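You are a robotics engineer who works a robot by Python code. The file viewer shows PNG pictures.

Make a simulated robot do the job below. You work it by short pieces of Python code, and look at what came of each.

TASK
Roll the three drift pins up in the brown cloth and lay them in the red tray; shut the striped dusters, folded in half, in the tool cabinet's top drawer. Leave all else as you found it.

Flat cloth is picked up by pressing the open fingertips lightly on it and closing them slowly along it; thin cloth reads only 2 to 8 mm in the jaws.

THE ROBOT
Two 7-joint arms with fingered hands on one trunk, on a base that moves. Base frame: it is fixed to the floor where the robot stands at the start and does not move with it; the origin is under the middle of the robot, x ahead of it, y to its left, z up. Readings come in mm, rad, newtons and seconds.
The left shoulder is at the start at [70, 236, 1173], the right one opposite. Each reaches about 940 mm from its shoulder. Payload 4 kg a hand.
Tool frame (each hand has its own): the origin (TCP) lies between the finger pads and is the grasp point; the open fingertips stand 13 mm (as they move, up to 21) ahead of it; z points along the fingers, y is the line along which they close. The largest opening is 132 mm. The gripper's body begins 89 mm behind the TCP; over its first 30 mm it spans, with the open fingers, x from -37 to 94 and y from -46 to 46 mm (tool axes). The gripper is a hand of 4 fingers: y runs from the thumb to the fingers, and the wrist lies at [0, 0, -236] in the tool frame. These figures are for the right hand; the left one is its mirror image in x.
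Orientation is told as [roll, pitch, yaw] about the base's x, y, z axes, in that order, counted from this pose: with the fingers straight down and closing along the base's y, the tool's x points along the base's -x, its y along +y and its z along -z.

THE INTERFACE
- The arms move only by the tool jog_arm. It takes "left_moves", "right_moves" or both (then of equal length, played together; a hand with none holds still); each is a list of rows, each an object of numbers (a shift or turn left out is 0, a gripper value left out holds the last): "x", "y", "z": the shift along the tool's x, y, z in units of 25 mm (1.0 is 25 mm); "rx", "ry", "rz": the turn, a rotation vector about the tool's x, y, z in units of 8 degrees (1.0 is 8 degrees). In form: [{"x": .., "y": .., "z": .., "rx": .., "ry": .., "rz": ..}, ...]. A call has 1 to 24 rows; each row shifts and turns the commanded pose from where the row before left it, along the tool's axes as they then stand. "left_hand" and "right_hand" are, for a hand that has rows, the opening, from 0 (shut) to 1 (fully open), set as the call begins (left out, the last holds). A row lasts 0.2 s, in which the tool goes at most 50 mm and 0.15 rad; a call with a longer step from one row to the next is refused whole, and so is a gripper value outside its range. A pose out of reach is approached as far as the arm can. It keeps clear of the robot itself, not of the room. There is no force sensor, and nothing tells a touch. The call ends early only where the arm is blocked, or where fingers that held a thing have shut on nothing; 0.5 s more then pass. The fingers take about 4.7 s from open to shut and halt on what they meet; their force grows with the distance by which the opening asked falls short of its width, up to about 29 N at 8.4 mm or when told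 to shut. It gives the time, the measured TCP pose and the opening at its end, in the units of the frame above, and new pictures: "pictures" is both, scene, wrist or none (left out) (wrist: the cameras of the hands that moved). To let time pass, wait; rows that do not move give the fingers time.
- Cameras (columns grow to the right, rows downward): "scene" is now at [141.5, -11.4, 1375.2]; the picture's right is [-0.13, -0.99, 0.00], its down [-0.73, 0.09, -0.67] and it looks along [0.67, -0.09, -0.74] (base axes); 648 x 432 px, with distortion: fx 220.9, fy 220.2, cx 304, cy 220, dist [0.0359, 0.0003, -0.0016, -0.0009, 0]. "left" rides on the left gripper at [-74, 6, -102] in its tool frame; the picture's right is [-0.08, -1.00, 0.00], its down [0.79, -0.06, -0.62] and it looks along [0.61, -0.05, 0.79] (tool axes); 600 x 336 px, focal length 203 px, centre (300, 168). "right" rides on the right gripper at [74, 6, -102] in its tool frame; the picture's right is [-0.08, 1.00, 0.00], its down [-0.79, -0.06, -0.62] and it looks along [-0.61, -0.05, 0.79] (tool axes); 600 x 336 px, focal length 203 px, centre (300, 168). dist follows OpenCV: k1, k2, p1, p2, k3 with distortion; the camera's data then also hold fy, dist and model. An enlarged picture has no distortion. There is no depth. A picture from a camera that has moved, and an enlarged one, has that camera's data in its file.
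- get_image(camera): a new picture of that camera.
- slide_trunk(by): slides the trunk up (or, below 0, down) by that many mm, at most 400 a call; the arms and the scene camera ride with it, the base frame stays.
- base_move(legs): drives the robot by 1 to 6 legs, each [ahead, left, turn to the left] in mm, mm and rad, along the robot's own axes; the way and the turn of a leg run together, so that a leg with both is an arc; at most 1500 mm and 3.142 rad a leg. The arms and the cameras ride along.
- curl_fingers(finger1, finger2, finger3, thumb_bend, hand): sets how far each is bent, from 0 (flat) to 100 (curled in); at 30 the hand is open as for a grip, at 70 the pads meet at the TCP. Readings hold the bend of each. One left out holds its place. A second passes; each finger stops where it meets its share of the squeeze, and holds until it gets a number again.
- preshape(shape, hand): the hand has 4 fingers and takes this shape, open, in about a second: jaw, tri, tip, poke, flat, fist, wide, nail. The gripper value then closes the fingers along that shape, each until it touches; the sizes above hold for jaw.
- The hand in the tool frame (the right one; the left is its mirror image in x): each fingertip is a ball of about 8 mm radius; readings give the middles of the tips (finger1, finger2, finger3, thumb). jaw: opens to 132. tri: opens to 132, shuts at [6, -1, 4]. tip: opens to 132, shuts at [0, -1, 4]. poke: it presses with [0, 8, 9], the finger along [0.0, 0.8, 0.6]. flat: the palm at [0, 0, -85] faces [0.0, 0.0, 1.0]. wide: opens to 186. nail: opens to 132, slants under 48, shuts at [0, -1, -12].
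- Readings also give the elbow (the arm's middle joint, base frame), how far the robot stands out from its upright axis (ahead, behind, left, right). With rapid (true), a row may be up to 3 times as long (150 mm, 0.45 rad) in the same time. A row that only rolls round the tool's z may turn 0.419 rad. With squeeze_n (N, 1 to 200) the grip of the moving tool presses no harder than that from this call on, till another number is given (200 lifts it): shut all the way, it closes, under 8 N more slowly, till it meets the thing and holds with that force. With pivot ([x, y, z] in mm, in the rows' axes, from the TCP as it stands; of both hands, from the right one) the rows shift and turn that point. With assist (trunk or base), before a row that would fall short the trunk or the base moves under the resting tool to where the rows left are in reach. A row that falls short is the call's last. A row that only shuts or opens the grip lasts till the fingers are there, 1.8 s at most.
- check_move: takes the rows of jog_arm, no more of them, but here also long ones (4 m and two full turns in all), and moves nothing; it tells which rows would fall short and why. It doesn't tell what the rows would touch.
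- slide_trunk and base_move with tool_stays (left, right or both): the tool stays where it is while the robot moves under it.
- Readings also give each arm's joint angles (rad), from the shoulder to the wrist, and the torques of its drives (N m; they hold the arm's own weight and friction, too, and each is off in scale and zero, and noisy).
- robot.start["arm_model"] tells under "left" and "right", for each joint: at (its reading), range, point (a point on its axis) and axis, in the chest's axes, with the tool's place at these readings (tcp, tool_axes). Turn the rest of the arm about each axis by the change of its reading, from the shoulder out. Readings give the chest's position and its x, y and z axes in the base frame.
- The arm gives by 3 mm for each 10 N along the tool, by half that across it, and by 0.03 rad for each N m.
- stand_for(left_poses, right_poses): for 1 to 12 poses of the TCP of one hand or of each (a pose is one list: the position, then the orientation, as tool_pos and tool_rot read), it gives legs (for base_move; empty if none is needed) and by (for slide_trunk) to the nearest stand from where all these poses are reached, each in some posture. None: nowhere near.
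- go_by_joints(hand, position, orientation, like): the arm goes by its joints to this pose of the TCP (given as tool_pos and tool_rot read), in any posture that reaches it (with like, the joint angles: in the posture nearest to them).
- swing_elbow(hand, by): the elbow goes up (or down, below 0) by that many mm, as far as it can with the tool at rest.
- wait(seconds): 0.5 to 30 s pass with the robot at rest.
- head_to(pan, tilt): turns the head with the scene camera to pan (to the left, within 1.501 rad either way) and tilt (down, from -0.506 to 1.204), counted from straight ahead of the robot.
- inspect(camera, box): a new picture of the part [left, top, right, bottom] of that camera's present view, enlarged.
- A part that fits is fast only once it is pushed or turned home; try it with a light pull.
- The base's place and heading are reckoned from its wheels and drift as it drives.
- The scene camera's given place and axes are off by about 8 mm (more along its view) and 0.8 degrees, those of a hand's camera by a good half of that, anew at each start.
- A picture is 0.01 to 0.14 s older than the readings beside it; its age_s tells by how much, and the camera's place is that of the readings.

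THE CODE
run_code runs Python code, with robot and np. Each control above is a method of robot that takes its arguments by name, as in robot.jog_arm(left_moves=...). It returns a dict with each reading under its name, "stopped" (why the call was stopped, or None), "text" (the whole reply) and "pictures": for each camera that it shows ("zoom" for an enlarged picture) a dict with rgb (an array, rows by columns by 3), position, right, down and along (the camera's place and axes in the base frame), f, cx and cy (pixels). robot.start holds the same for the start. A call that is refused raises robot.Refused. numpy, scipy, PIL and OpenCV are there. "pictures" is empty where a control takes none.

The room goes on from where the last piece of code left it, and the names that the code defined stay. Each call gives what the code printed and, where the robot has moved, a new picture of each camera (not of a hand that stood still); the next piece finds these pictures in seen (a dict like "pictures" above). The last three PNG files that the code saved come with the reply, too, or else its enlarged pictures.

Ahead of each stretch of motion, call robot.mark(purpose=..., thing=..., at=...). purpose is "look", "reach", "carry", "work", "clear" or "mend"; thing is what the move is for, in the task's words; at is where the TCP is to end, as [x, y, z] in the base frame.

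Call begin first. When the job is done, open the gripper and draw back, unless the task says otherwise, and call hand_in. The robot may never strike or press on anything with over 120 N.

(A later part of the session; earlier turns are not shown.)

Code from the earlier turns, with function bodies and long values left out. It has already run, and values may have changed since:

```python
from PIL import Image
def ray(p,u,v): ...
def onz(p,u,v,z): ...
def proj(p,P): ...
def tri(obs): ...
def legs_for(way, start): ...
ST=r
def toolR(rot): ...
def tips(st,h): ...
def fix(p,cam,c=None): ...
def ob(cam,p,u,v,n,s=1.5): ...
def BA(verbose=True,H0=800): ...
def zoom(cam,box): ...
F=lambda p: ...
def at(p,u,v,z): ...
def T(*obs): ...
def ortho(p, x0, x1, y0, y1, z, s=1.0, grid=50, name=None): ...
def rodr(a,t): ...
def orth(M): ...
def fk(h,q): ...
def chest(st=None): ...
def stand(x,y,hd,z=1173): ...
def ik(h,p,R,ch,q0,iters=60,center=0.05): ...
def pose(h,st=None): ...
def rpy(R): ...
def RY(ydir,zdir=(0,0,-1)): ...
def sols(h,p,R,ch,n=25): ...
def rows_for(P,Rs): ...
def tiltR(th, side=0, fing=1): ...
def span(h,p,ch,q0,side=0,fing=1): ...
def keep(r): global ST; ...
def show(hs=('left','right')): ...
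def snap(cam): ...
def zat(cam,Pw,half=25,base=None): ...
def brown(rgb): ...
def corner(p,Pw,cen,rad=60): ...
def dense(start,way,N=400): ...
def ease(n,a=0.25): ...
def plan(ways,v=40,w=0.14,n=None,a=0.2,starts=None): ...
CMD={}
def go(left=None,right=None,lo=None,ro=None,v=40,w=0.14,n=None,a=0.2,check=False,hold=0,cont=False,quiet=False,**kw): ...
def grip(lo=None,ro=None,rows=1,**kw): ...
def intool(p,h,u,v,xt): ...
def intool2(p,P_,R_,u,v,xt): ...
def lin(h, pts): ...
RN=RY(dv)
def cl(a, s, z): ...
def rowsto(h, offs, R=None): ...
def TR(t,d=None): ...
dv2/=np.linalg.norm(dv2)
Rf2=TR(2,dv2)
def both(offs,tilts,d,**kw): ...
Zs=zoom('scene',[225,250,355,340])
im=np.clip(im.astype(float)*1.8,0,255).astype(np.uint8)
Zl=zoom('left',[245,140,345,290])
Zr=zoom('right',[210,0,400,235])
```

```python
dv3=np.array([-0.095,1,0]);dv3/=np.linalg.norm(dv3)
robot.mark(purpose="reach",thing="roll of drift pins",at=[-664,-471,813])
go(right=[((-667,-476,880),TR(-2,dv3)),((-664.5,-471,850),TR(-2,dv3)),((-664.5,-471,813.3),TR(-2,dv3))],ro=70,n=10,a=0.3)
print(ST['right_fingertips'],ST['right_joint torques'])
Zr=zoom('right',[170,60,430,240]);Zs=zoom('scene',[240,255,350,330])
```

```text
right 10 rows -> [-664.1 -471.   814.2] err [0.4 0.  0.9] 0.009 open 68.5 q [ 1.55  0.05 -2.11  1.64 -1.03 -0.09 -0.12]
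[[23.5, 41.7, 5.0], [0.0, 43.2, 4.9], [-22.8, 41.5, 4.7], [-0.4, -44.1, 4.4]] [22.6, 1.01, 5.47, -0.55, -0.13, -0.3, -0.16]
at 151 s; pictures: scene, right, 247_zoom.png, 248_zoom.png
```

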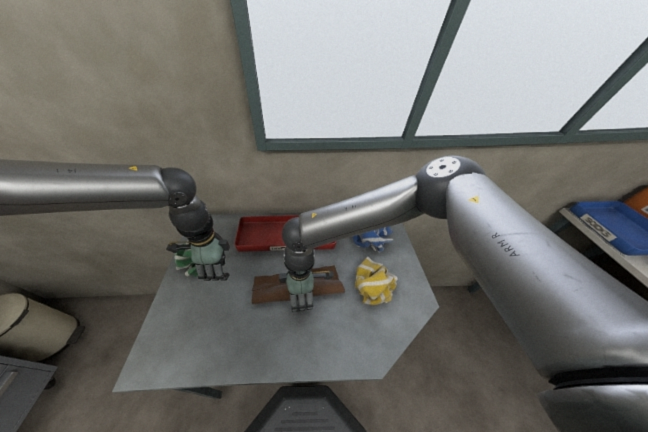

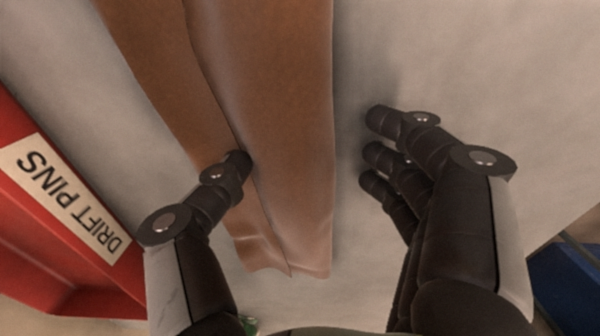

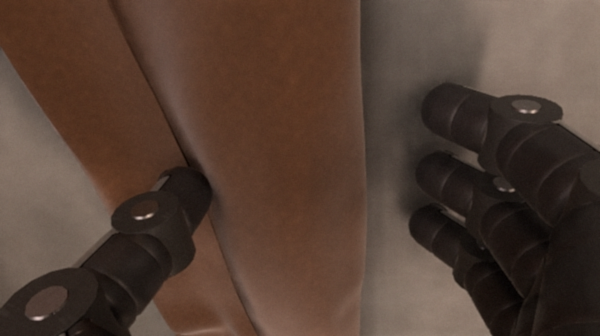

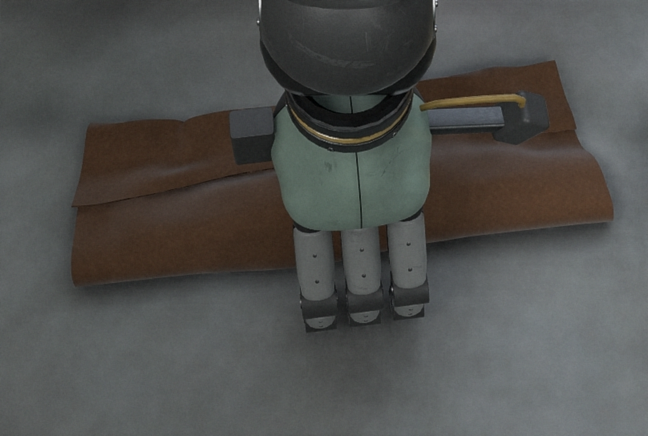

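```python
sh=np.minimum(np.arange(1,11)*2.2,11)
keep(robot.jog_arm(right_moves=rowsto('right',[-dv3*s for s in sh]),right_hand=0));show(['right'])
print(ST['right_fingertips'],ST['right_bend'])
Zr=zoom('right',[170,60,430,290]);Zs=zoom('scene',[240,255,350,330]);Zl=zoom('left',[245,140,345,290])
```

```text
right [-663.  -480.7  814.1] z [-0.   -0.03 -1.  ] y [-0.09  1.   -0.03] open 44.9 q [ 1.55  0.04 -2.11  1.6  -1.02 -0.07 -0.15]
t 153.3 base [-663.5, -27.2, -1.61] chest [-662.1, -27.9, 1299.3]
[[23.1, 25.0, 6.3], [0.0, 25.5, 6.6], [-23.1, 24.9, 5.8], [-0.3, -39.9, 4.2]] [60.0, 60.0, 60.0, 52.0]
at 154 s; pictures: scene, right, 251_zoom.png, 252_zoom.png, 253_zoom.png
```

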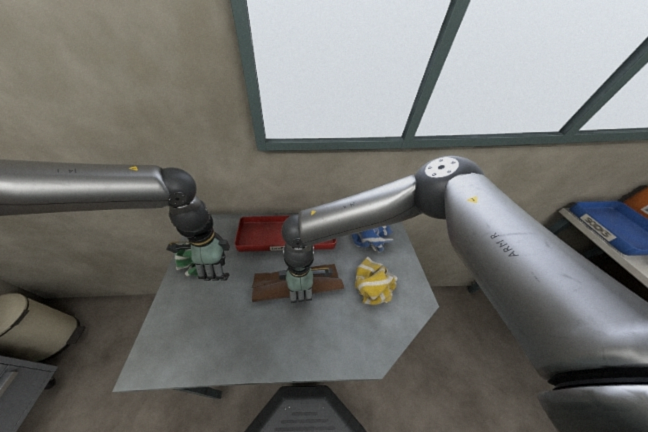

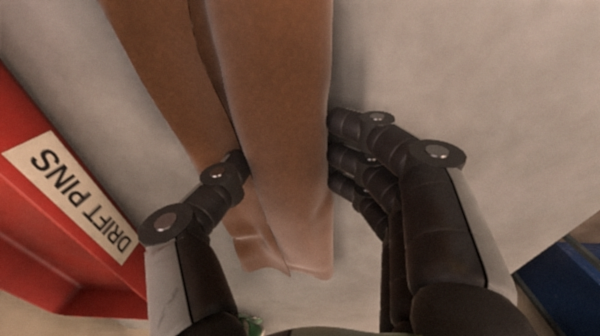

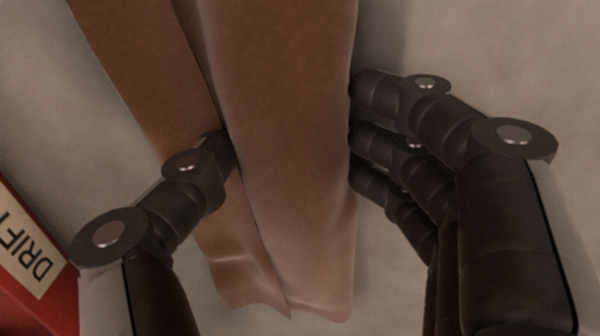

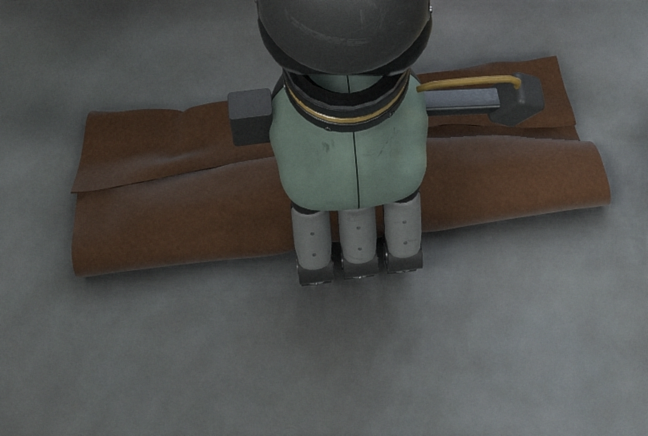

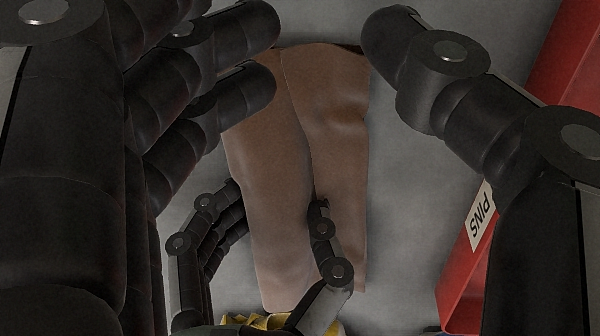

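```python
robot.mark(purpose="carry",thing="roll of drift pins",at=[-663,-483,840])
p=CMD['right'][0]
go(right=[(p+[0,0,26],None)],v=7,a=0.3,cont=True)
print(ST['right_fingertips'],ST['right_joint torques'])
Zs=zoom('scene',[240,250,350,330]);Zl=zoom('left',[245,140,345,290])
```

```text
right 5 rows -> [-663.7 -482.   839.2] err [-0.2 -0.  -0.1] 0.007 open 22.7 q [ 1.6   0.06 -2.1   1.65 -1.04 -0.04 -0.12]
[[23.1, -0.9, 4.8], [-1.1, 0.1, 4.7], [-22.7, -0.7, 5.9], [-0.3, -39.9, 4.2]] [23.67, 0.94, 6.28, -1.09, -0.15, -0.15, -0.23]
at 156 s; pictures: scene, right, 256_zoom.png, 257_zoom.png
```

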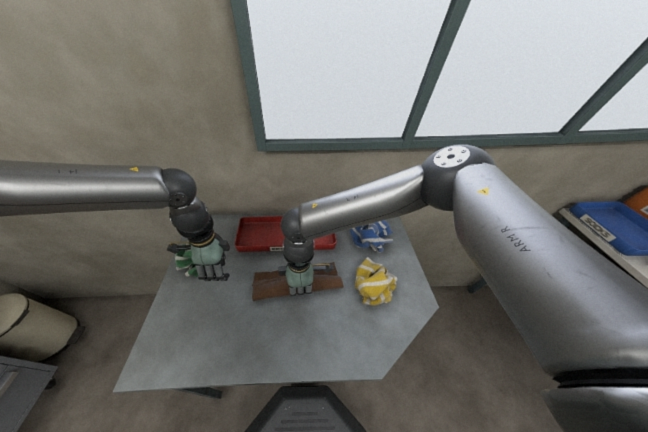

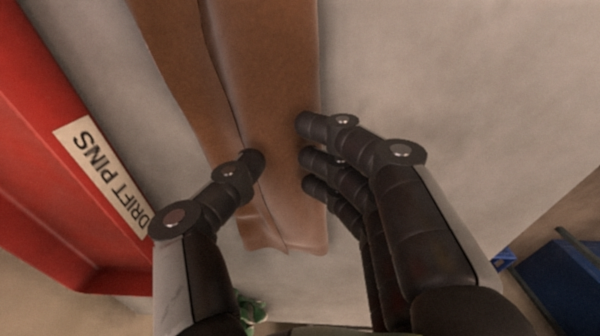

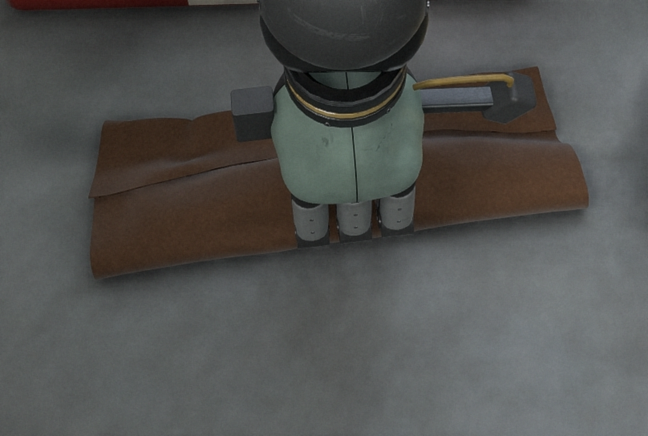

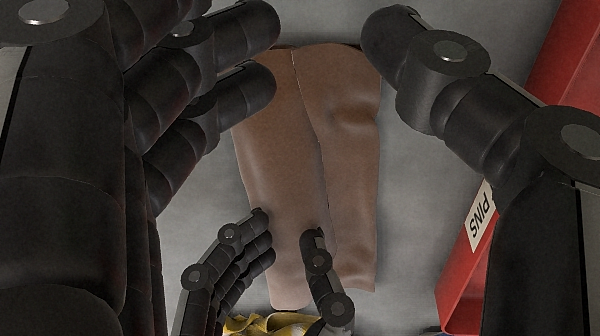

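```python
robot.mark(purpose="mend",thing="roll of drift pins, by its ends",at=[-770,-495,860])
go(left=[((-520,-480,890),TR(0,dv3)),((-557,-466,860),TR(0,dv3))],right=[((-690,-485,862),TR(0,dv3)),((-770,-494,856),TR(0,dv3))],lo=70,ro=70,n=9,a=0.3)
Zl=zoom('left',[150,0,450,290]);Zr=zoom('right',[150,0,450,290])
im=ortho(Zs,-850,-480,-600,-410,810,2.6,grid=20)
im=np.clip(im.astype(float)*1.8,0,255).astype(np.uint8);Image.fromarray(im).save('m.png')
a=ortho(Zl,-660,-480,-600,-410,814,2.6,grid=20);b=ortho(Zr,-850,-670,-600,-410,807,2.6,grid=20)
Image.fromarray(np.hstack([np.clip(a*1.7,0,255).astype(np.uint8),b])).save('a.png')
```

```text
left 9 rows -> [-556.  -466.1  859. ] err [ 1.  -0.1 -1. ] 0.008 open 68.9 q [ 1.64  0.47 -2.09  1.96 -1.09 -0.12 -0.  ]
right 9 rows -> [-770.8 -494.2  855.8] err [-0.8 -0.2 -0.2] 0.004 open 68.9 q [ 1.69  0.33 -2.15  1.8  -1.01 -0.02 -0.27]
at 159 s; pictures: scene, right, left, m.png, a.png
```

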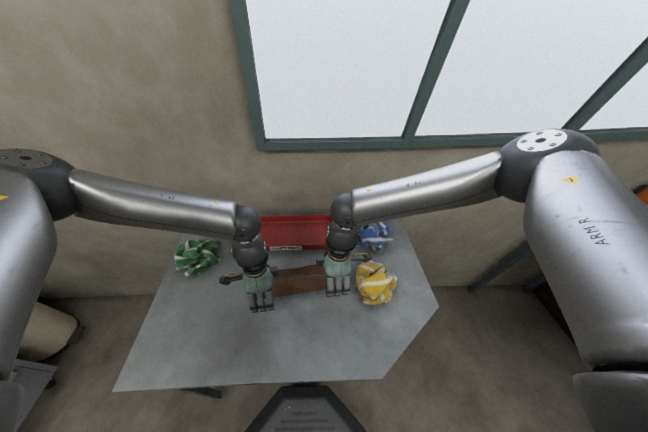

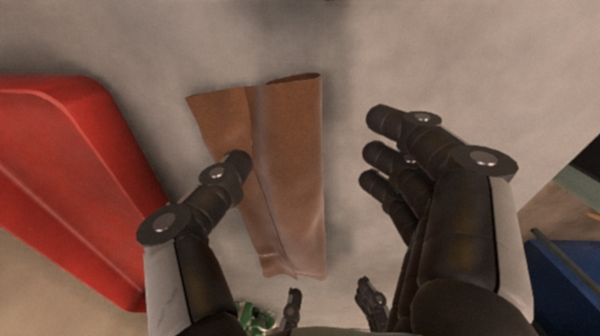

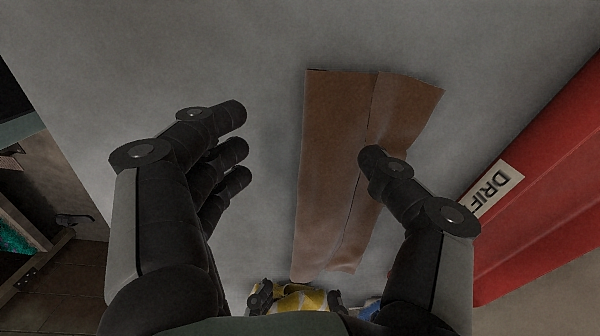

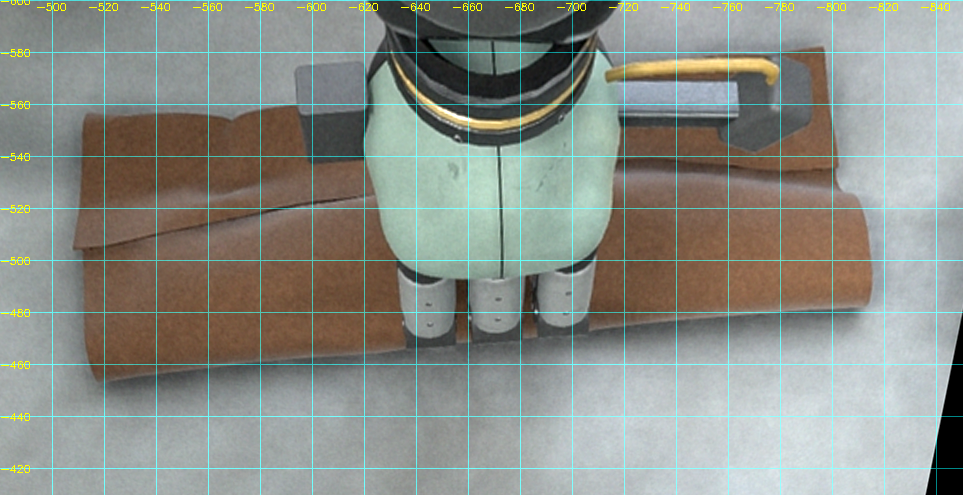

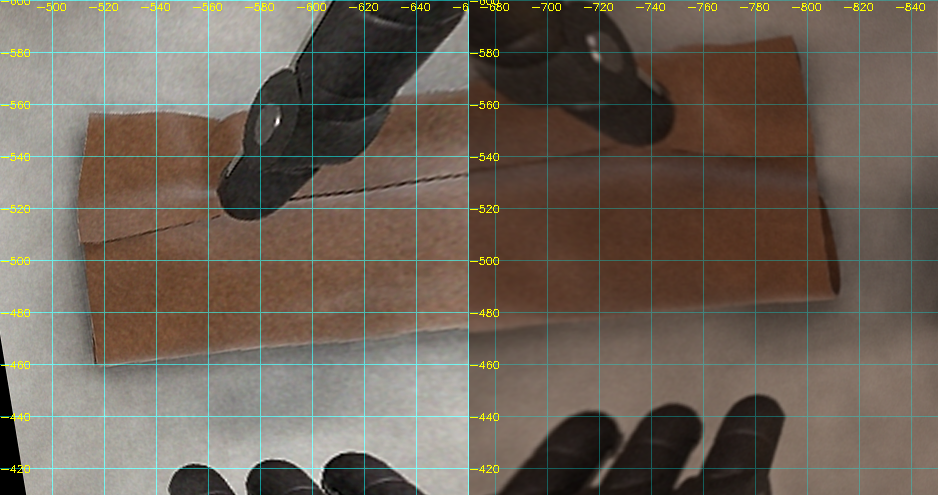

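```python
Rg=TR(-1,dv3)
go(left=[((-558,-474,838),Rg),((-558,-478,825),Rg),((-557,-491,817.3),Rg)],right=[((-769,-497,835),Rg),((-768,-499,822),Rg),((-768,-499,811.8),Rg)],v=9,a=0.3)
Zl0=zoom('left',[180,50,430,230]);Zr0=zoom('right',[180,50,430,230])
k=np.minimum(np.arange(1,16)/10,1)
keep(robot.jog_arm(left_moves=rowsto('left',[-dv3*6*s for s in k]),right_moves=rowsto('right',[-dv3*10*s for s in k]),left_hand=0,right_hand=0));show()
print(ST['left_fingertips'],ST['right_fingertips'])
Zl=zoom('left',[180,50,430,230]);Zr=zoom('right',[180,50,430,230])
Image.fromarray(np.vstack([np.hstack([Zl0['rgb'],Zr0['rgb']]),np.hstack([Zl['rgb'],Zr['rgb']])])).save('g.png')
Zs=zoom('scene',[230,245,360,330]);Image.fromarray(Zs['rgb']).save('s.png')
```

```text
left 7 rows -> [-557.3 -489.6  818.1] err [-0.3  1.4  0.8] 0.009 open 69.3 q [ 1.56  0.43 -2.12  1.8  -1.03 -0.14 -0.11]
right 7 rows -> [-767.4 -499.9  813. ] err [ 0.6 -0.9  1.2] 0.006 open 68.9 q [ 1.6   0.29 -2.18  1.7  -0.96 -0.06 -0.32]
left [-557.3 -496.   818.7] z [ 0.   -0.01 -1.  ] y [-0.09  1.   -0.01] open 3.1 q [ 1.57  0.42 -2.12  1.78 -1.03 -0.13 -0.12]
right [-764.9 -508.   814. ] z [ 0.01 -0.02 -1.  ] y [-0.1   0.99 -0.02] open 0.0 q [ 1.6   0.28 -2.18  1.67 -0.96 -0.05 -0.34]
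t 164.4 base [-663.5, -27.1, -1.61] chest [-663.4, -27.4, 1299.0]
[[-23.2, -1.1, 3.5], [-0.4, 9.0, 6.5], [23.4, 10.3, 5.6], [0.4, -15.1, 3.5]] [[22.8, 1.7, 6.4], [0.0, 6.3, 7.2], [-23.1, 6.2, 6.7], [0.6, -18.1, 4.9]]
at 166 s; pictures: scene, right, left, g.png, s.png
```

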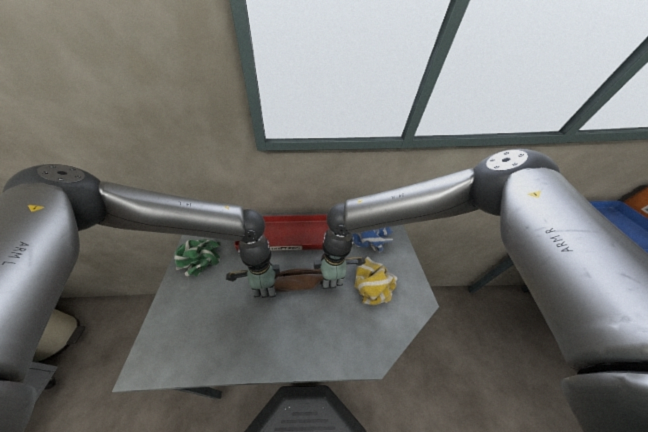

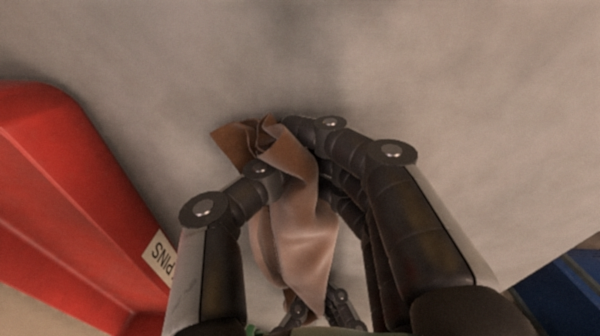

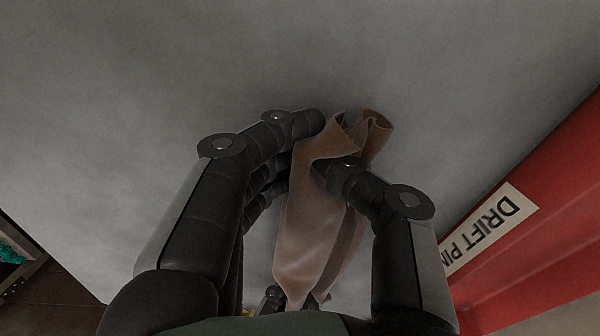

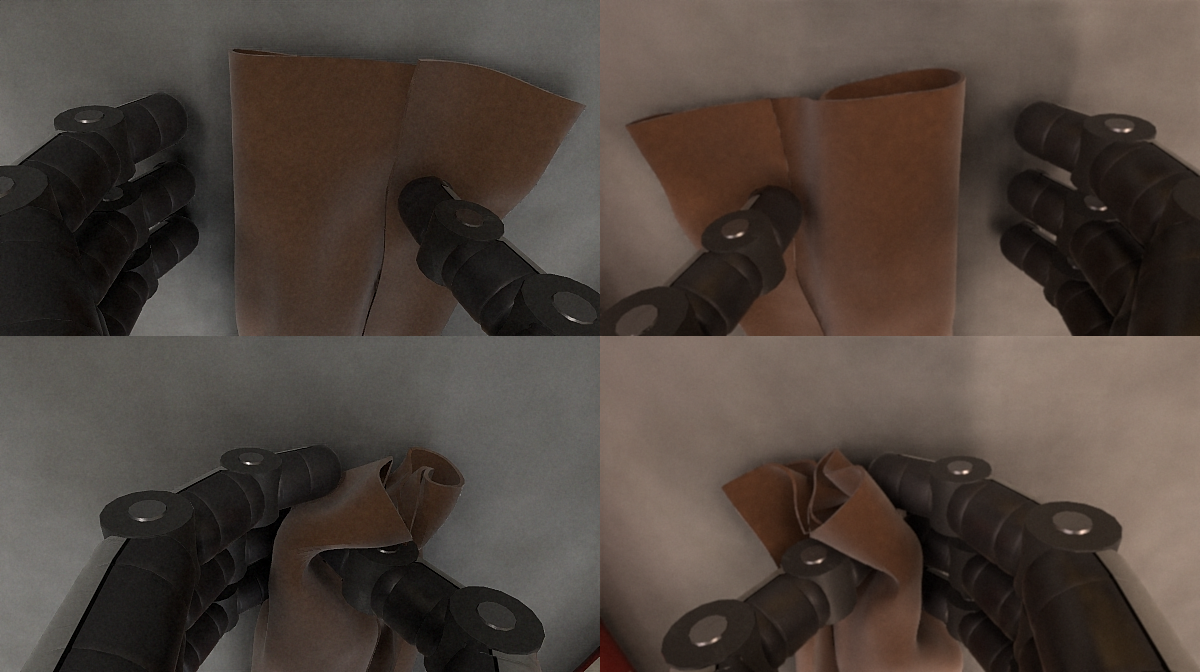

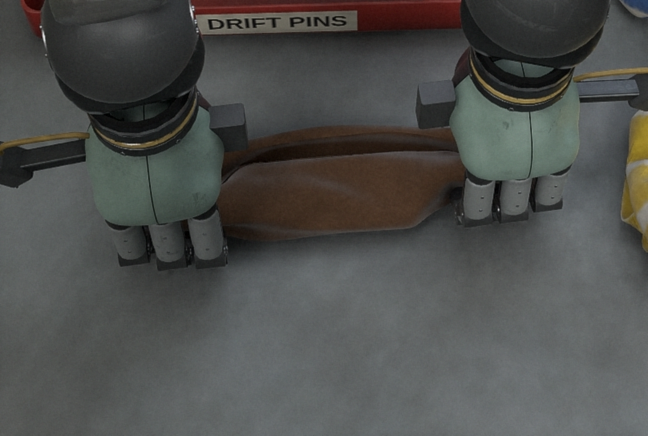

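```python
robot.mark(purpose="carry",thing="roll of drift pins",at=[-557,-500,860])
pL,pR=CMD['left'][0],CMD['right'][0]
go(left=[(pL+[-1,-3,42],None)],right=[(pR+[2,-3,42],None)],v=9,a=0.3,cont=True)
print(ST['left_fingertips'],ST['right_fingertips'],ST['left_joint torques'],ST['right_joint torques'])
Zl=zoom('left',[180,70,430,330]);Zr=zoom('right',[180,70,430,330]);Zs=zoom('scene',[230,235,360,320])
```

```text
left 6 rows -> [-558.1 -499.2  858.9] err [-0.7  0.8 -0.4] 0.009 open 0.2 q [ 1.63  0.45 -2.08  1.84 -1.1  -0.09 -0.08]
right 6 rows -> [-764.2 -511.9  852.9] err [ 0.9  0.1 -0.9] 0.005 open 0.0 q [ 1.67  0.3  -2.15  1.73 -1.   -0.01 -0.3 ]
[[-23.4, -4.6, 2.0], [-0.5, 8.0, 6.4], [22.6, 6.4, 4.7], [1.1, -10.3, 2.4]] [[23.1, -1.4, 4.0], [-0.3, 7.9, 7.1], [-22.9, 1.9, 5.2], [-0.1, -13.3, 2.8]] [28.71, 1.53, 8.19, 1.77, -1.01, -0.12, -0.03] [26.51, 2.27, 5.53, -1.28, -0.77, -0.41, -0.2]
at 167 s; pictures: scene, right, left, 272_zoom.png, 273_zoom.png, 274_zoom.png
```

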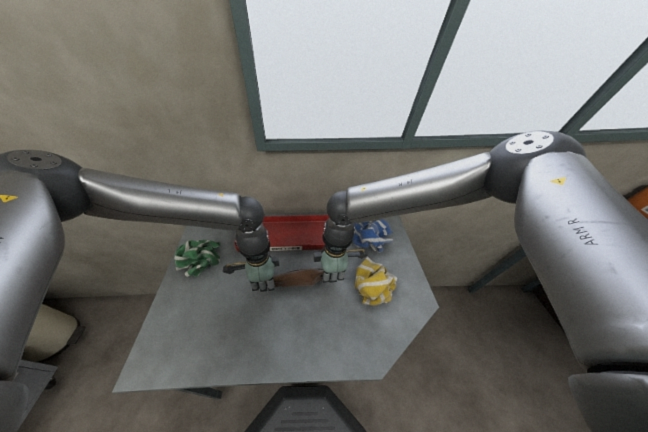

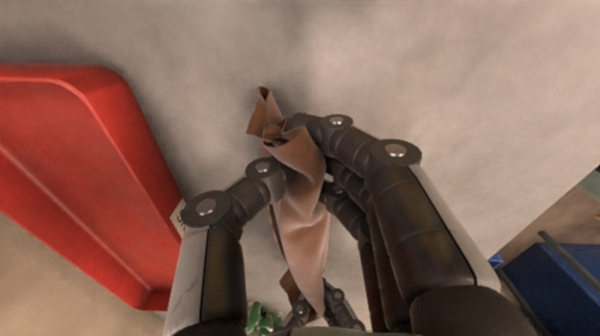

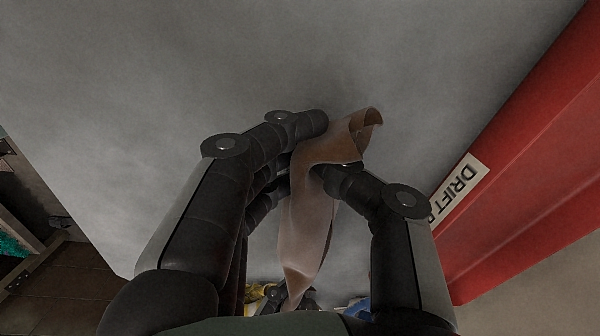

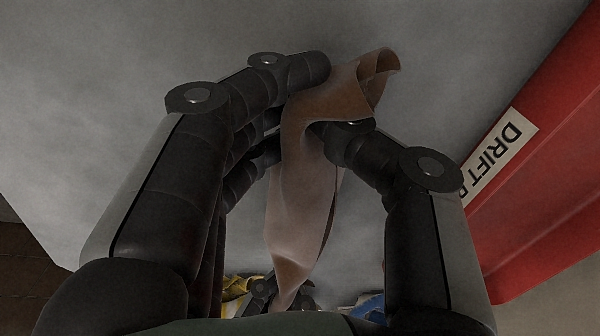

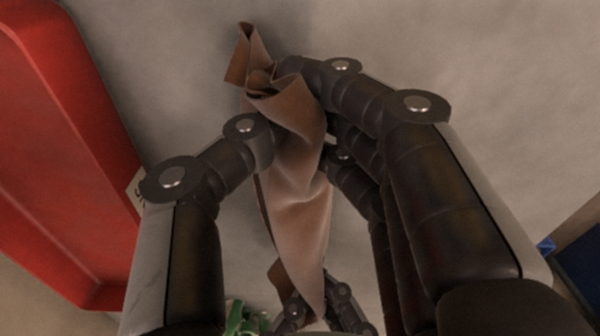

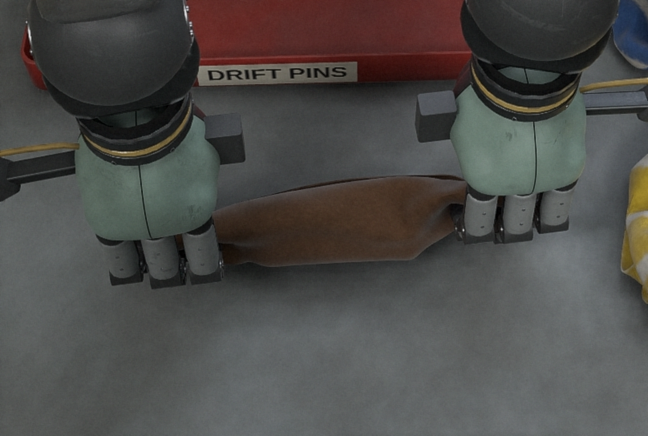

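```python
print(T((Zs,413,259),(Zl,266,238)),T((Zs,413,259),(Zr,331,188)),T((Zl,266,238),(Zr,331,188)))
Sx=snap('scene');Zt=zoom('scene',[225,205,345,260])
print([at(Zt,u,v,836).round(0) for u,v in [(60,230),(570,220)]])
dv4=np.array([0.02,1,0]);dv4/=np.linalg.norm(dv4)
def trayway(cx,half,zoff,R0):
    return [((cx+half,-560-half*0.04,890+zoff),TR(-8,dv3)),((cx+half,-650,900+zoff),TR(-18,dv4)),((cx+half,-700-half*0.02,885+zoff),TR(-22,dv4)),((cx+half,-728-half*0.02,850+zoff),TR(-22,dv4)),((cx+half,-738-half*0.02,828+zoff),TR(-22,dv4))]
wl=trayway(-622,103,5,0);wr=trayway(-622,-103,0,0)
wl[0]=((-548,-552,895),wl[0][1]);wr[0]=((-754,-560,890),wr[0][1])
c=go(left=wl,right=wr,v=25,check=True,cont=True)
```

```text
(array([-713.43 , -491.283,  831.611]), array([5.1, 5.1])) (array([-708.67 , -487.247,  843.538]), array([7.1, 7.1])) (array([-700.262, -493.64 ,  841.714]), array([1.5, 1.5]))
[array([-433., -706.,  836.]), array([-797., -697.,  836.])]
14 rows: every row is in reach
left fingertips at the last pose, as now bent (base frame): [[-496.0, -745.0, 832.0], [-519.0, -735.0, 823.0], [-542.0, -736.0, 826.0], [-519.0, -751.0, 834.0]]
right fingertips at the last pose, as now bent (base frame): [[-748.0, -738.0, 825.0], [-724.0, -731.0, 819.0], [-701.0, -737.0, 823.0], [-725.0, -749.0, 831.0]]
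at 167 s; pictures: scene, 277_zoom.png
```

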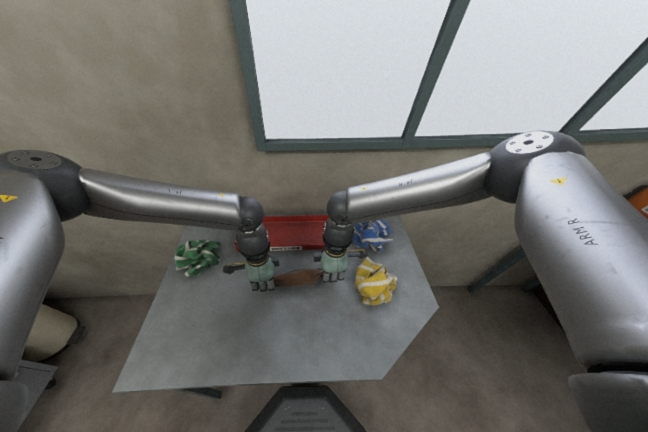

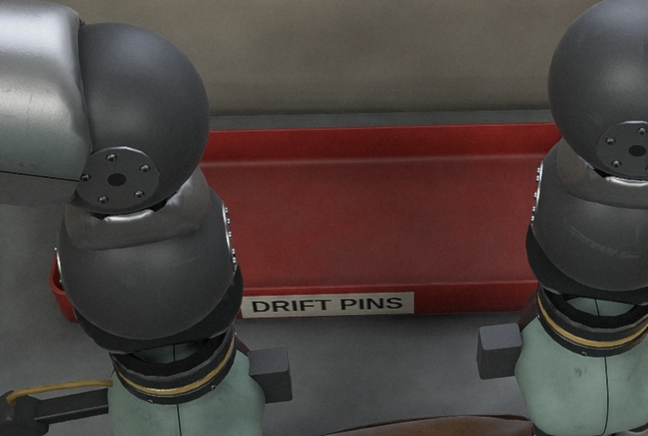

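```python
robot.mark(purpose="carry",thing="roll of drift pins into the red tray",at=[-516,-742,829])
def trayway(cx,half,zoff):
    return [((cx+half,-560-half*0.04,890+zoff),TR(-8,dv3)),((cx+half-4,-640,897+zoff),TR(-18,dv4)),((cx+half,-695-half*0.02,878+zoff),TR(-22,dv4)),((cx+half,-726-half*0.02,848+zoff),TR(-22,dv4)),((cx+half,-741-half*0.02,825+zoff),TR(-22,dv4))]
wl=trayway(-619,103,5);wr=trayway(-619,-103,0)
wl[0]=((-546,-552,893),wl[0][1]);wr[0]=((-752,-560,888),wr[0][1])
go(left=wl,right=wr,v=26,a=0.3,cont=True)
print(ST['left_fingertips'],ST['right_fingertips'])
Zl=zoom('left',[180,70,430,330]);Zr=zoom('right',[180,70,430,330]);Zs=zoom('scene',[225,195,345,275])
```

```text
left 14 rows -> [-516.8 -743.2  830.3] err [-0.8 -0.1  0.3] 0.007 open 0.0 q [ 1.52  0.34 -2.13  1.17 -0.79 -0.13 -0.67]
right 14 rows -> [-720.5 -739.   824.8] err [ 1.5 -0.1 -0.2] 0.009 open 0.0 q [ 1.48 -0.01 -2.17  0.91 -0.83 -0.05 -0.54]
[[-22.4, -8.3, 1.6], [-0.2, 9.9, 6.3], [23.2, 0.4, 3.1], [-0.1, -9.4, 2.4]] [[23.5, -10.0, -0.4], [0.1, 9.6, 8.2], [-22.9, 0.1, 4.1], [0.4, -10.4, 3.1]]
at 171 s; pictures: scene, right, left, 281_zoom.png, 282_zoom.png, 283_zoom.png
```

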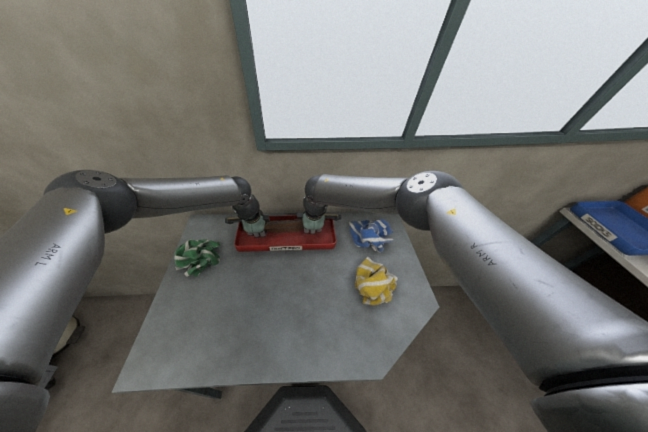

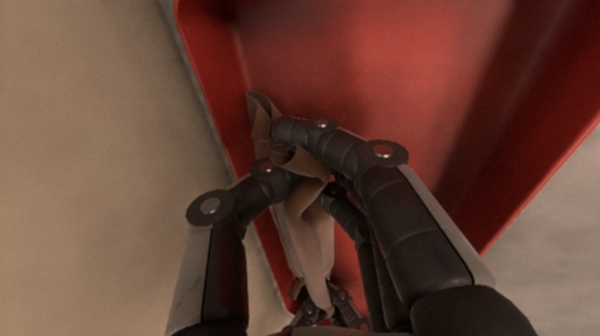

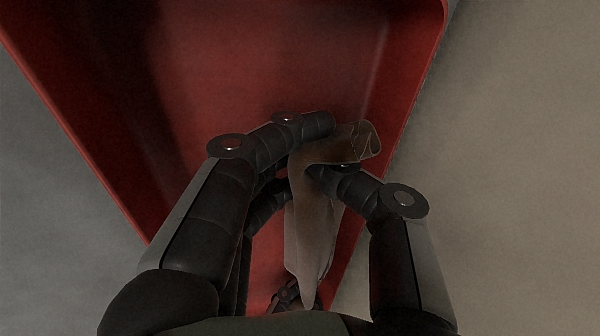

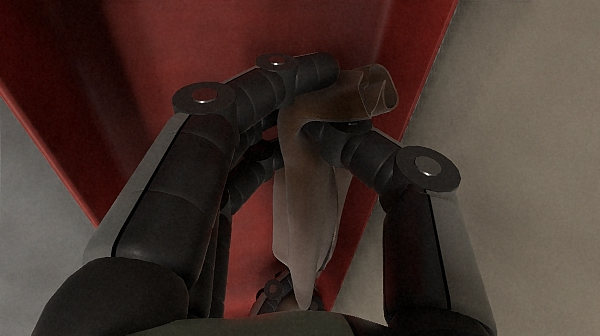

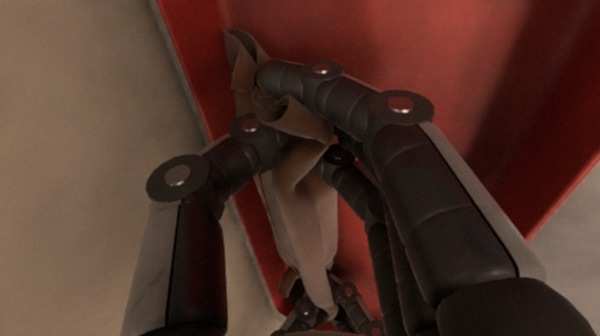

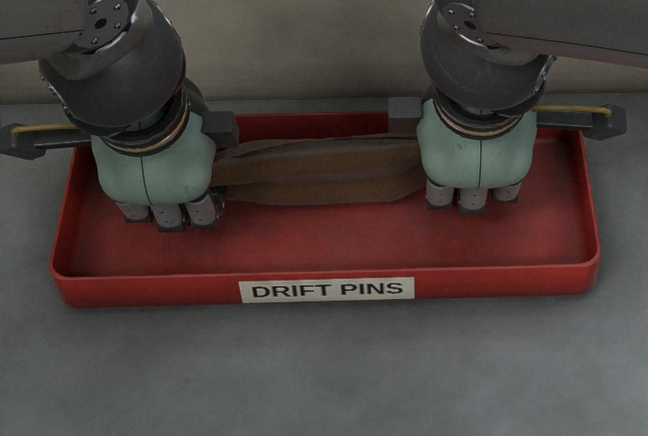

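```python
robot.mark(purpose="clear",thing="roll of drift pins",at=[-470,-640,920])
pL,pR=CMD['left'][0],CMD['right'][0]
go(left=[(pL+[0,0,2],TR(-16,dv4))],right=[(pR+[0,0,2],TR(-16,dv4))],lo=50,ro=50,n=9,cont=True)
Zl0=zoom('left',[180,70,430,330]);Zr0=zoom('right',[180,70,430,330])
go(left=[(pL+[0,6,50],TR(-16,dv4)),((-470,-660,930),TR(-8,dv4))],right=[(pR+[0,6,50],TR(-16,dv4)),((-790,-655,930),TR(-8,dv4))],v=30,cont=True)
Zs=zoom('scene',[225,195,345,275])
Image.fromarray(np.hstack([Zl0['rgb'],Zr0['rgb']])).save('g.png');Image.fromarray(Zs['rgb']).save('s.png')
```

```text
left 9 rows -> [-515.7 -743.1  831.4] err [ 0.3 -0.  -0.6] 0.006 open 51.0 q [ 1.52  0.28 -2.12  1.03 -0.87  0.02 -0.71]
right 9 rows -> [-721.7 -739.2  827.2] err [ 0.3 -0.3  0.2] 0.005 open 50.0 q [ 1.47 -0.08 -2.18  0.74 -0.89  0.12 -0.61]
left 7 rows -> [-469.7 -660.7  929.4] err [ 0.3 -0.7 -0.6] 0.006 open 50.8 q [ 1.74  0.55 -2.04  1.47 -1.12  0.06 -0.62]
right 7 rows -> [-789.9 -654.7  930.2] err [0.1 0.3 0.2] 0.007 open 50.2 q [ 1.72  0.29 -2.03  1.37 -1.12  0.09 -0.49]
at 176 s; pictures: scene, right, left, g.png, s.png
```

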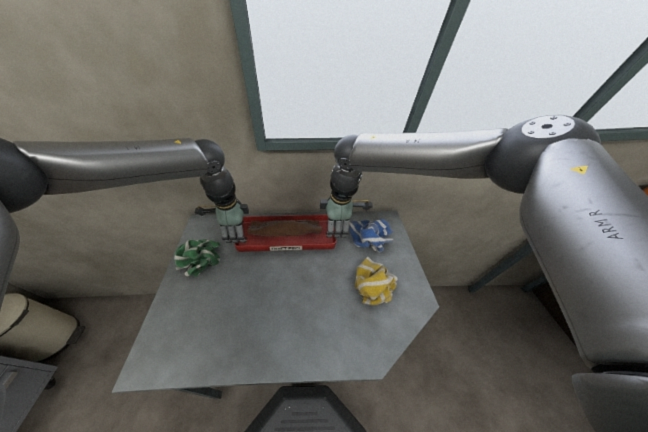

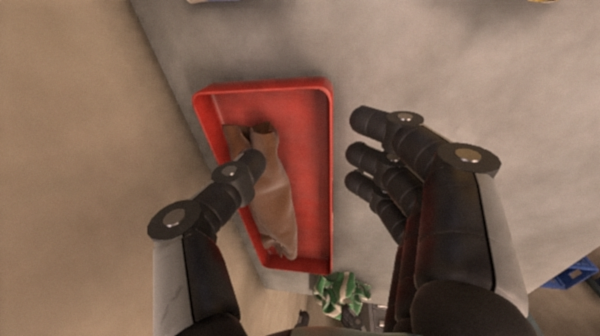

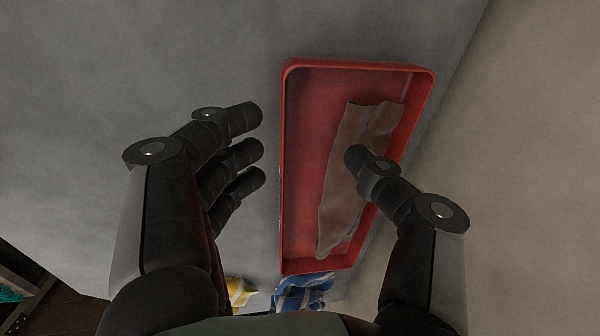

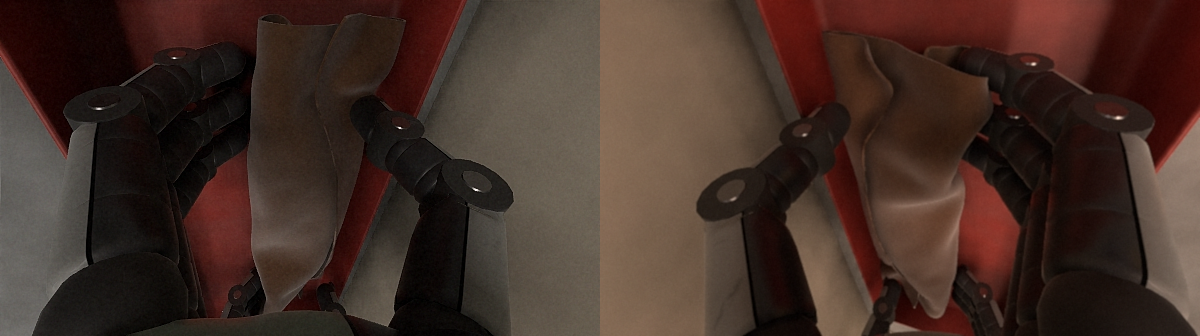

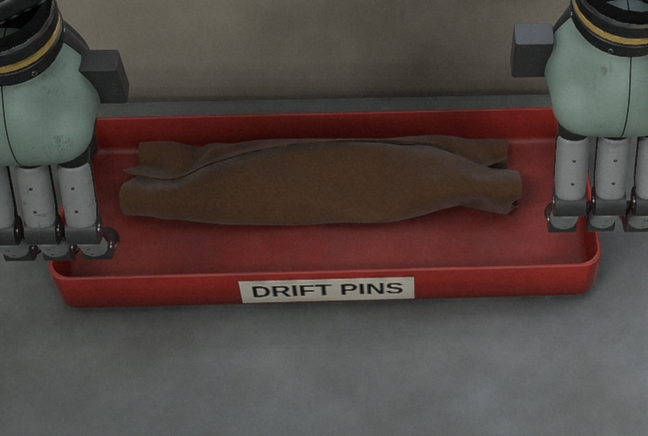

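```python
def bright(p,g=1.8): return np.clip(p['rgb'].astype(float)*g,0,255).astype(np.uint8)
Za=zoom('scene',[243,213,288,243]);Zb=zoom('scene',[290,213,335,243]);Zl=zoom('left',[310,85,430,185]);Zr=zoom('right',[205,105,305,185])
Image.fromarray(np.hstack([bright(Za),bright(Zb)])).save('a.png');Image.fromarray(np.hstack([bright(Zl,2.2),bright(Zr,1.4)])).save('b.png')
im=ortho(Zs,-830,-410,-820,-630,818,2.6,grid=20);Image.fromarray(np.clip(im*1.8,0,255).astype(np.uint8)).save('m.png')
```

```text
at 176 s; pictures: a.png, b.png, m.png
```

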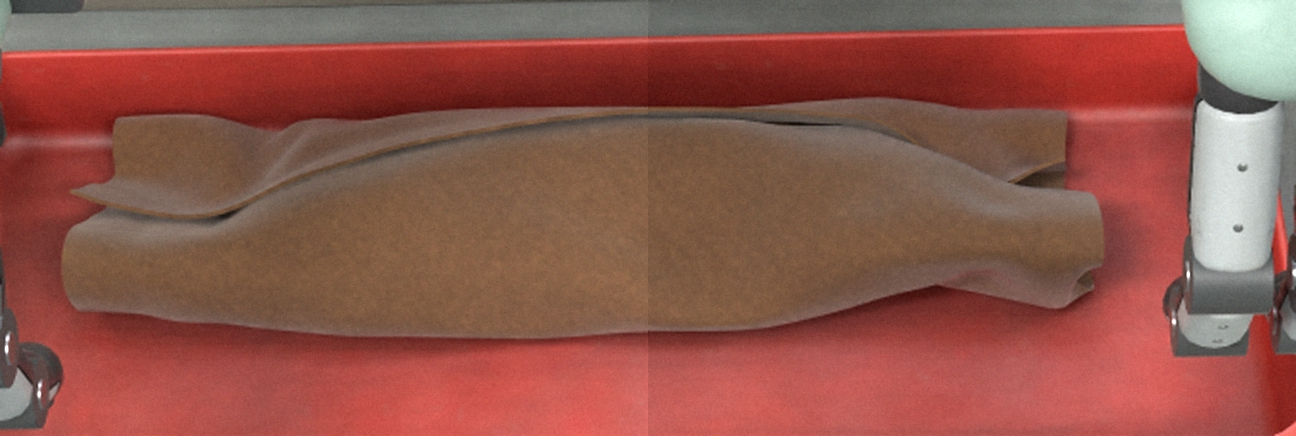

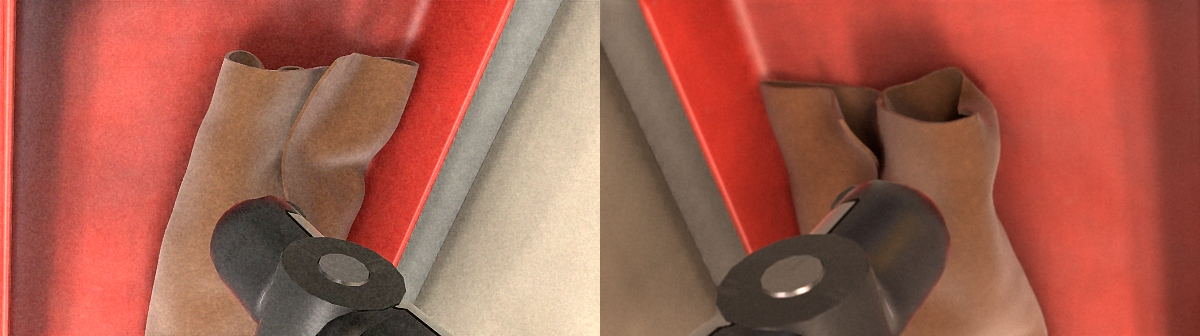

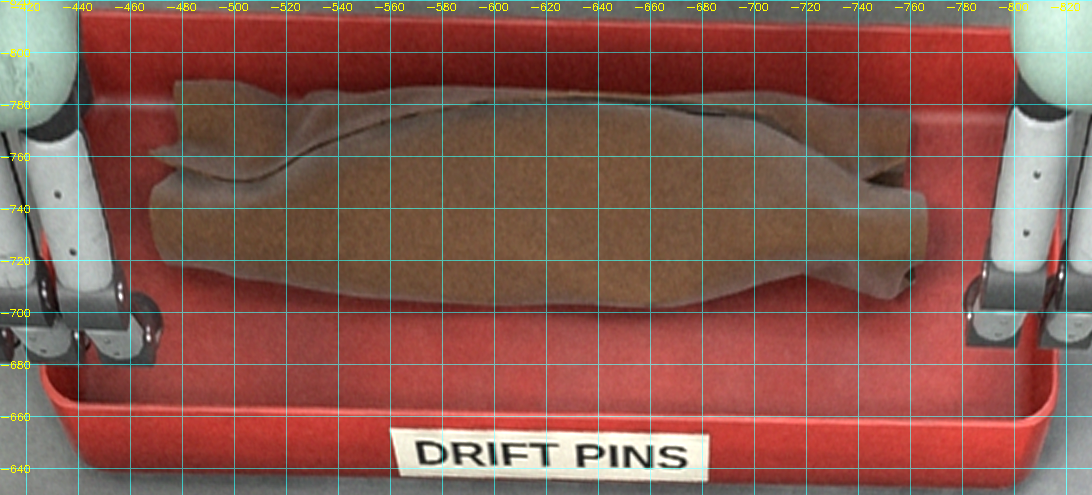

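```python
robot.mark(purpose="reach",thing="roll of drift pins, to roll the loose end under",at=[-505,-715,860])
keep(robot.base_move(legs=[[75,25,0]]));show()
R4_=TR(1,dv4)
go(left=[((-505,-715,866),R4_)],right=[((-740,-722,862),R4_)],lo=30,ro=40,n=5,a=0.3)
Zl=zoom('left',[230,60,420,240]);Zr=zoom('right',[190,60,380,240]);Zs=zoom('scene',[235,205,355,285])
Image.fromarray(np.hstack([bright(Zl,2.2),bright(Zr,1.4)])).save('b.png');Image.fromarray(bright(Zs)).save('s.png')
```

```text
left [-446.2 -735.4  929.3] z [ 0.   -0.14 -0.99] y [ 0.02  0.99 -0.14] open 50.8 q [ 1.74  0.55 -2.04  1.48 -1.12  0.06 -0.62]
right [-766.4 -730.2  930.3] z [-0.   -0.14 -0.99] y [ 0.02  0.99 -0.14] open 50.2 q [ 1.72  0.29 -2.02  1.36 -1.12  0.1  -0.49]
t 177.8 base [-642.1, -102.0, -1.608] chest [-640.2, -105.3, 1298.8]
left 5 rows -> [-506.5 -714.5  865.8] err [-1.5  0.5 -0.2] 0.006 open 29.0 q [ 1.6   0.33 -2.04  1.24 -1.15  0.18 -0.62]
right 5 rows -> [-739.6 -721.3  862.7] err [0.4 0.7 0.7] 0.007 open 40.9 q [ 1.58  0.11 -2.08  1.04 -1.13  0.26 -0.6 ]
at 179 s; pictures: scene, right, left, b.png, s.png
```

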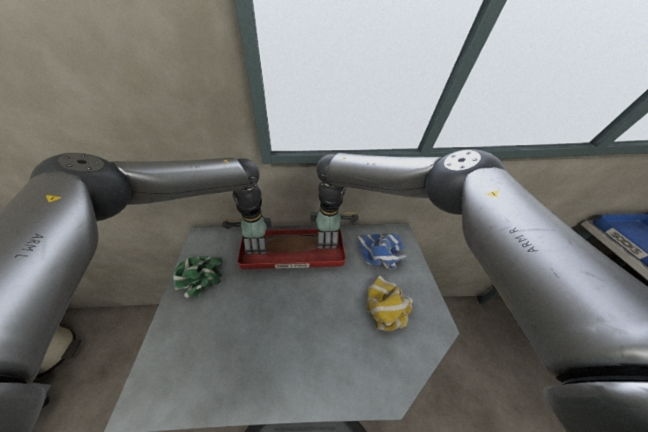

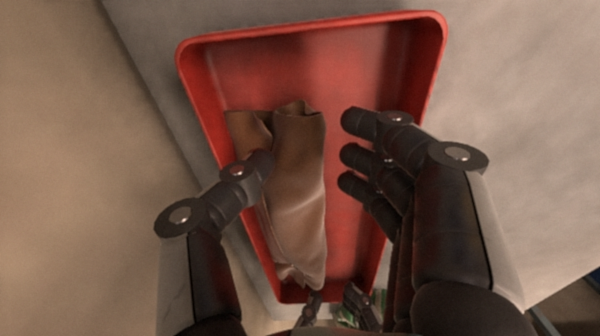

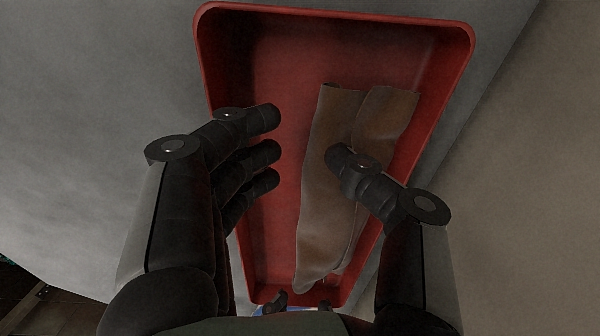

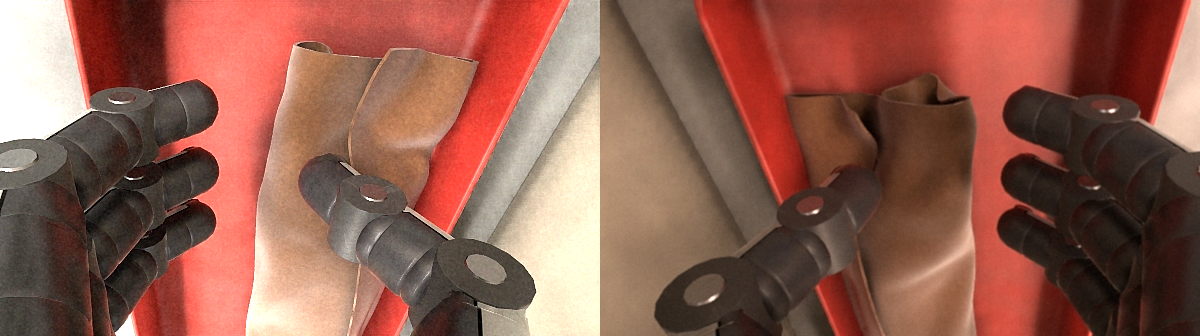

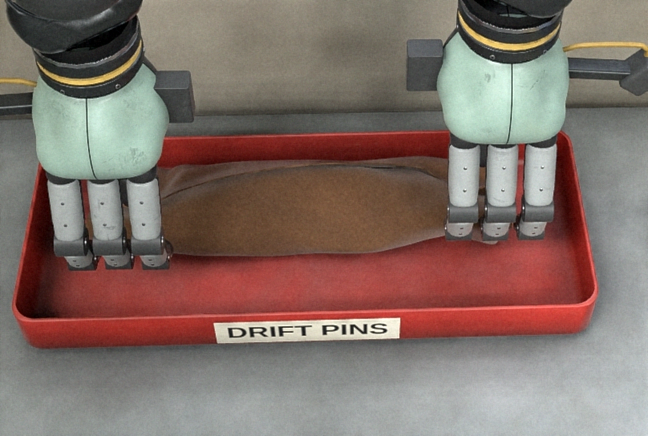

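```python
print('L free corner',T((Zl,391,48),(Za,70,191)),'hem fold',T((Zl,476,61),(Za,115,119)))
print('R free corner',T((Zr,243,95),(Zb,417,162)),'hem fold',T((Zr,187,95),(Zb,417,113)))
for z in (815,825): print(z,'L near',at(Zl,268,160,z).round(0),'edge',at(Zl,349,140,z).round(0),'fold',at(Zl,432,160,z).round(0),'| R near',at(Zr,374,170,z).round(0),'groove',at(Zr,279,150,z).round(0),'sleeve end',at(Zr,282,100,z).round(0))
print(tips(ST,'left').round(0),tips(ST,'right').round(0))
```

```text
L free corner (array([-471.138, -753.928,  828.631]), array([1.8, 1.8])) hem fold (array([-477.334, -790.244,  817.545]), array([1.7, 1.7]))
R free corner (array([-758.777, -759.54 ,  815.024]), array([0.2, 0.2])) hem fold (array([-760.538, -783.079,  810.747]), array([0.9, 0.9]))
815 L near [-528. -717.  815.] edge [-516. -752.  815.] fold [-524. -792.  815.] | R near [-716. -707.  815.] groove [-732. -750.  815.] sleeve end [-755. -744.  815.]
825 L near [-522. -717.  825.] edge [-510. -749.  825.] fold [-518. -786.  825.] | R near [-723. -708.  825.] groove [-737. -748.  825.] sleeve end [-759. -742.  825.]
[[-482. -692.  861.]
 [-506. -693.  862.]
 [-529. -691.  861.]
 [-507. -738.  861.]] [[-762. -693.  859.]
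 [-740. -694.  858.]
 [-716. -694.  858.]
 [-740. -750.  859.]]
at 179 s; pictures: none, as the robot has not moved
```

```python
go(left=[((-505,-714,842),R4_),((-505,-719,829),R4_),((-505,-728,824),R4_),((-505,-736,821),R4_)],right=[((-738,-718,840),R4_),((-738,-720,826),R4_),((-738,-723,818),R4_),((-738,-724,815),R4_)],ro=48,v=9,a=0.3,cont=False,lo=30)
grip(lo=54,rows=4)
Zl=zoom('left',[210,60,440,240]);Zr=zoom('right',[180,60,410,240])
Image.fromarray(np.hstack([bright(Zl,2.2),bright(Zr,1.5)])).save('b.png');print(tips(ST,'left').round(0),tips(ST,'right').round(0))
```

```text
left 8 rows -> [-504.7 -736.5  824.6] err [ 0.3 -0.5  3.6] 0.013 open 28.3 q [ 1.51  0.25 -2.08  1.03 -1.08  0.22 -0.71]
right 8 rows -> [-738.6 -724.2  816.2] err [-0.6 -0.2  1.2] 0.007 open 47.5 q [ 1.48  0.04 -2.12  0.89 -1.08  0.27 -0.64]
open 52.5 47.9 t 184.3
[[-482. -704.  819.]
 [-504. -704.  820.]
 [-527. -702.  820.]
 [-505. -774.  821.]] [[-761. -693.  812.]
 [-739. -693.  812.]
 [-715. -694.  812.]
 [-740. -759.  812.]]
at 184 s; pictures: scene, right, left, b.png
```

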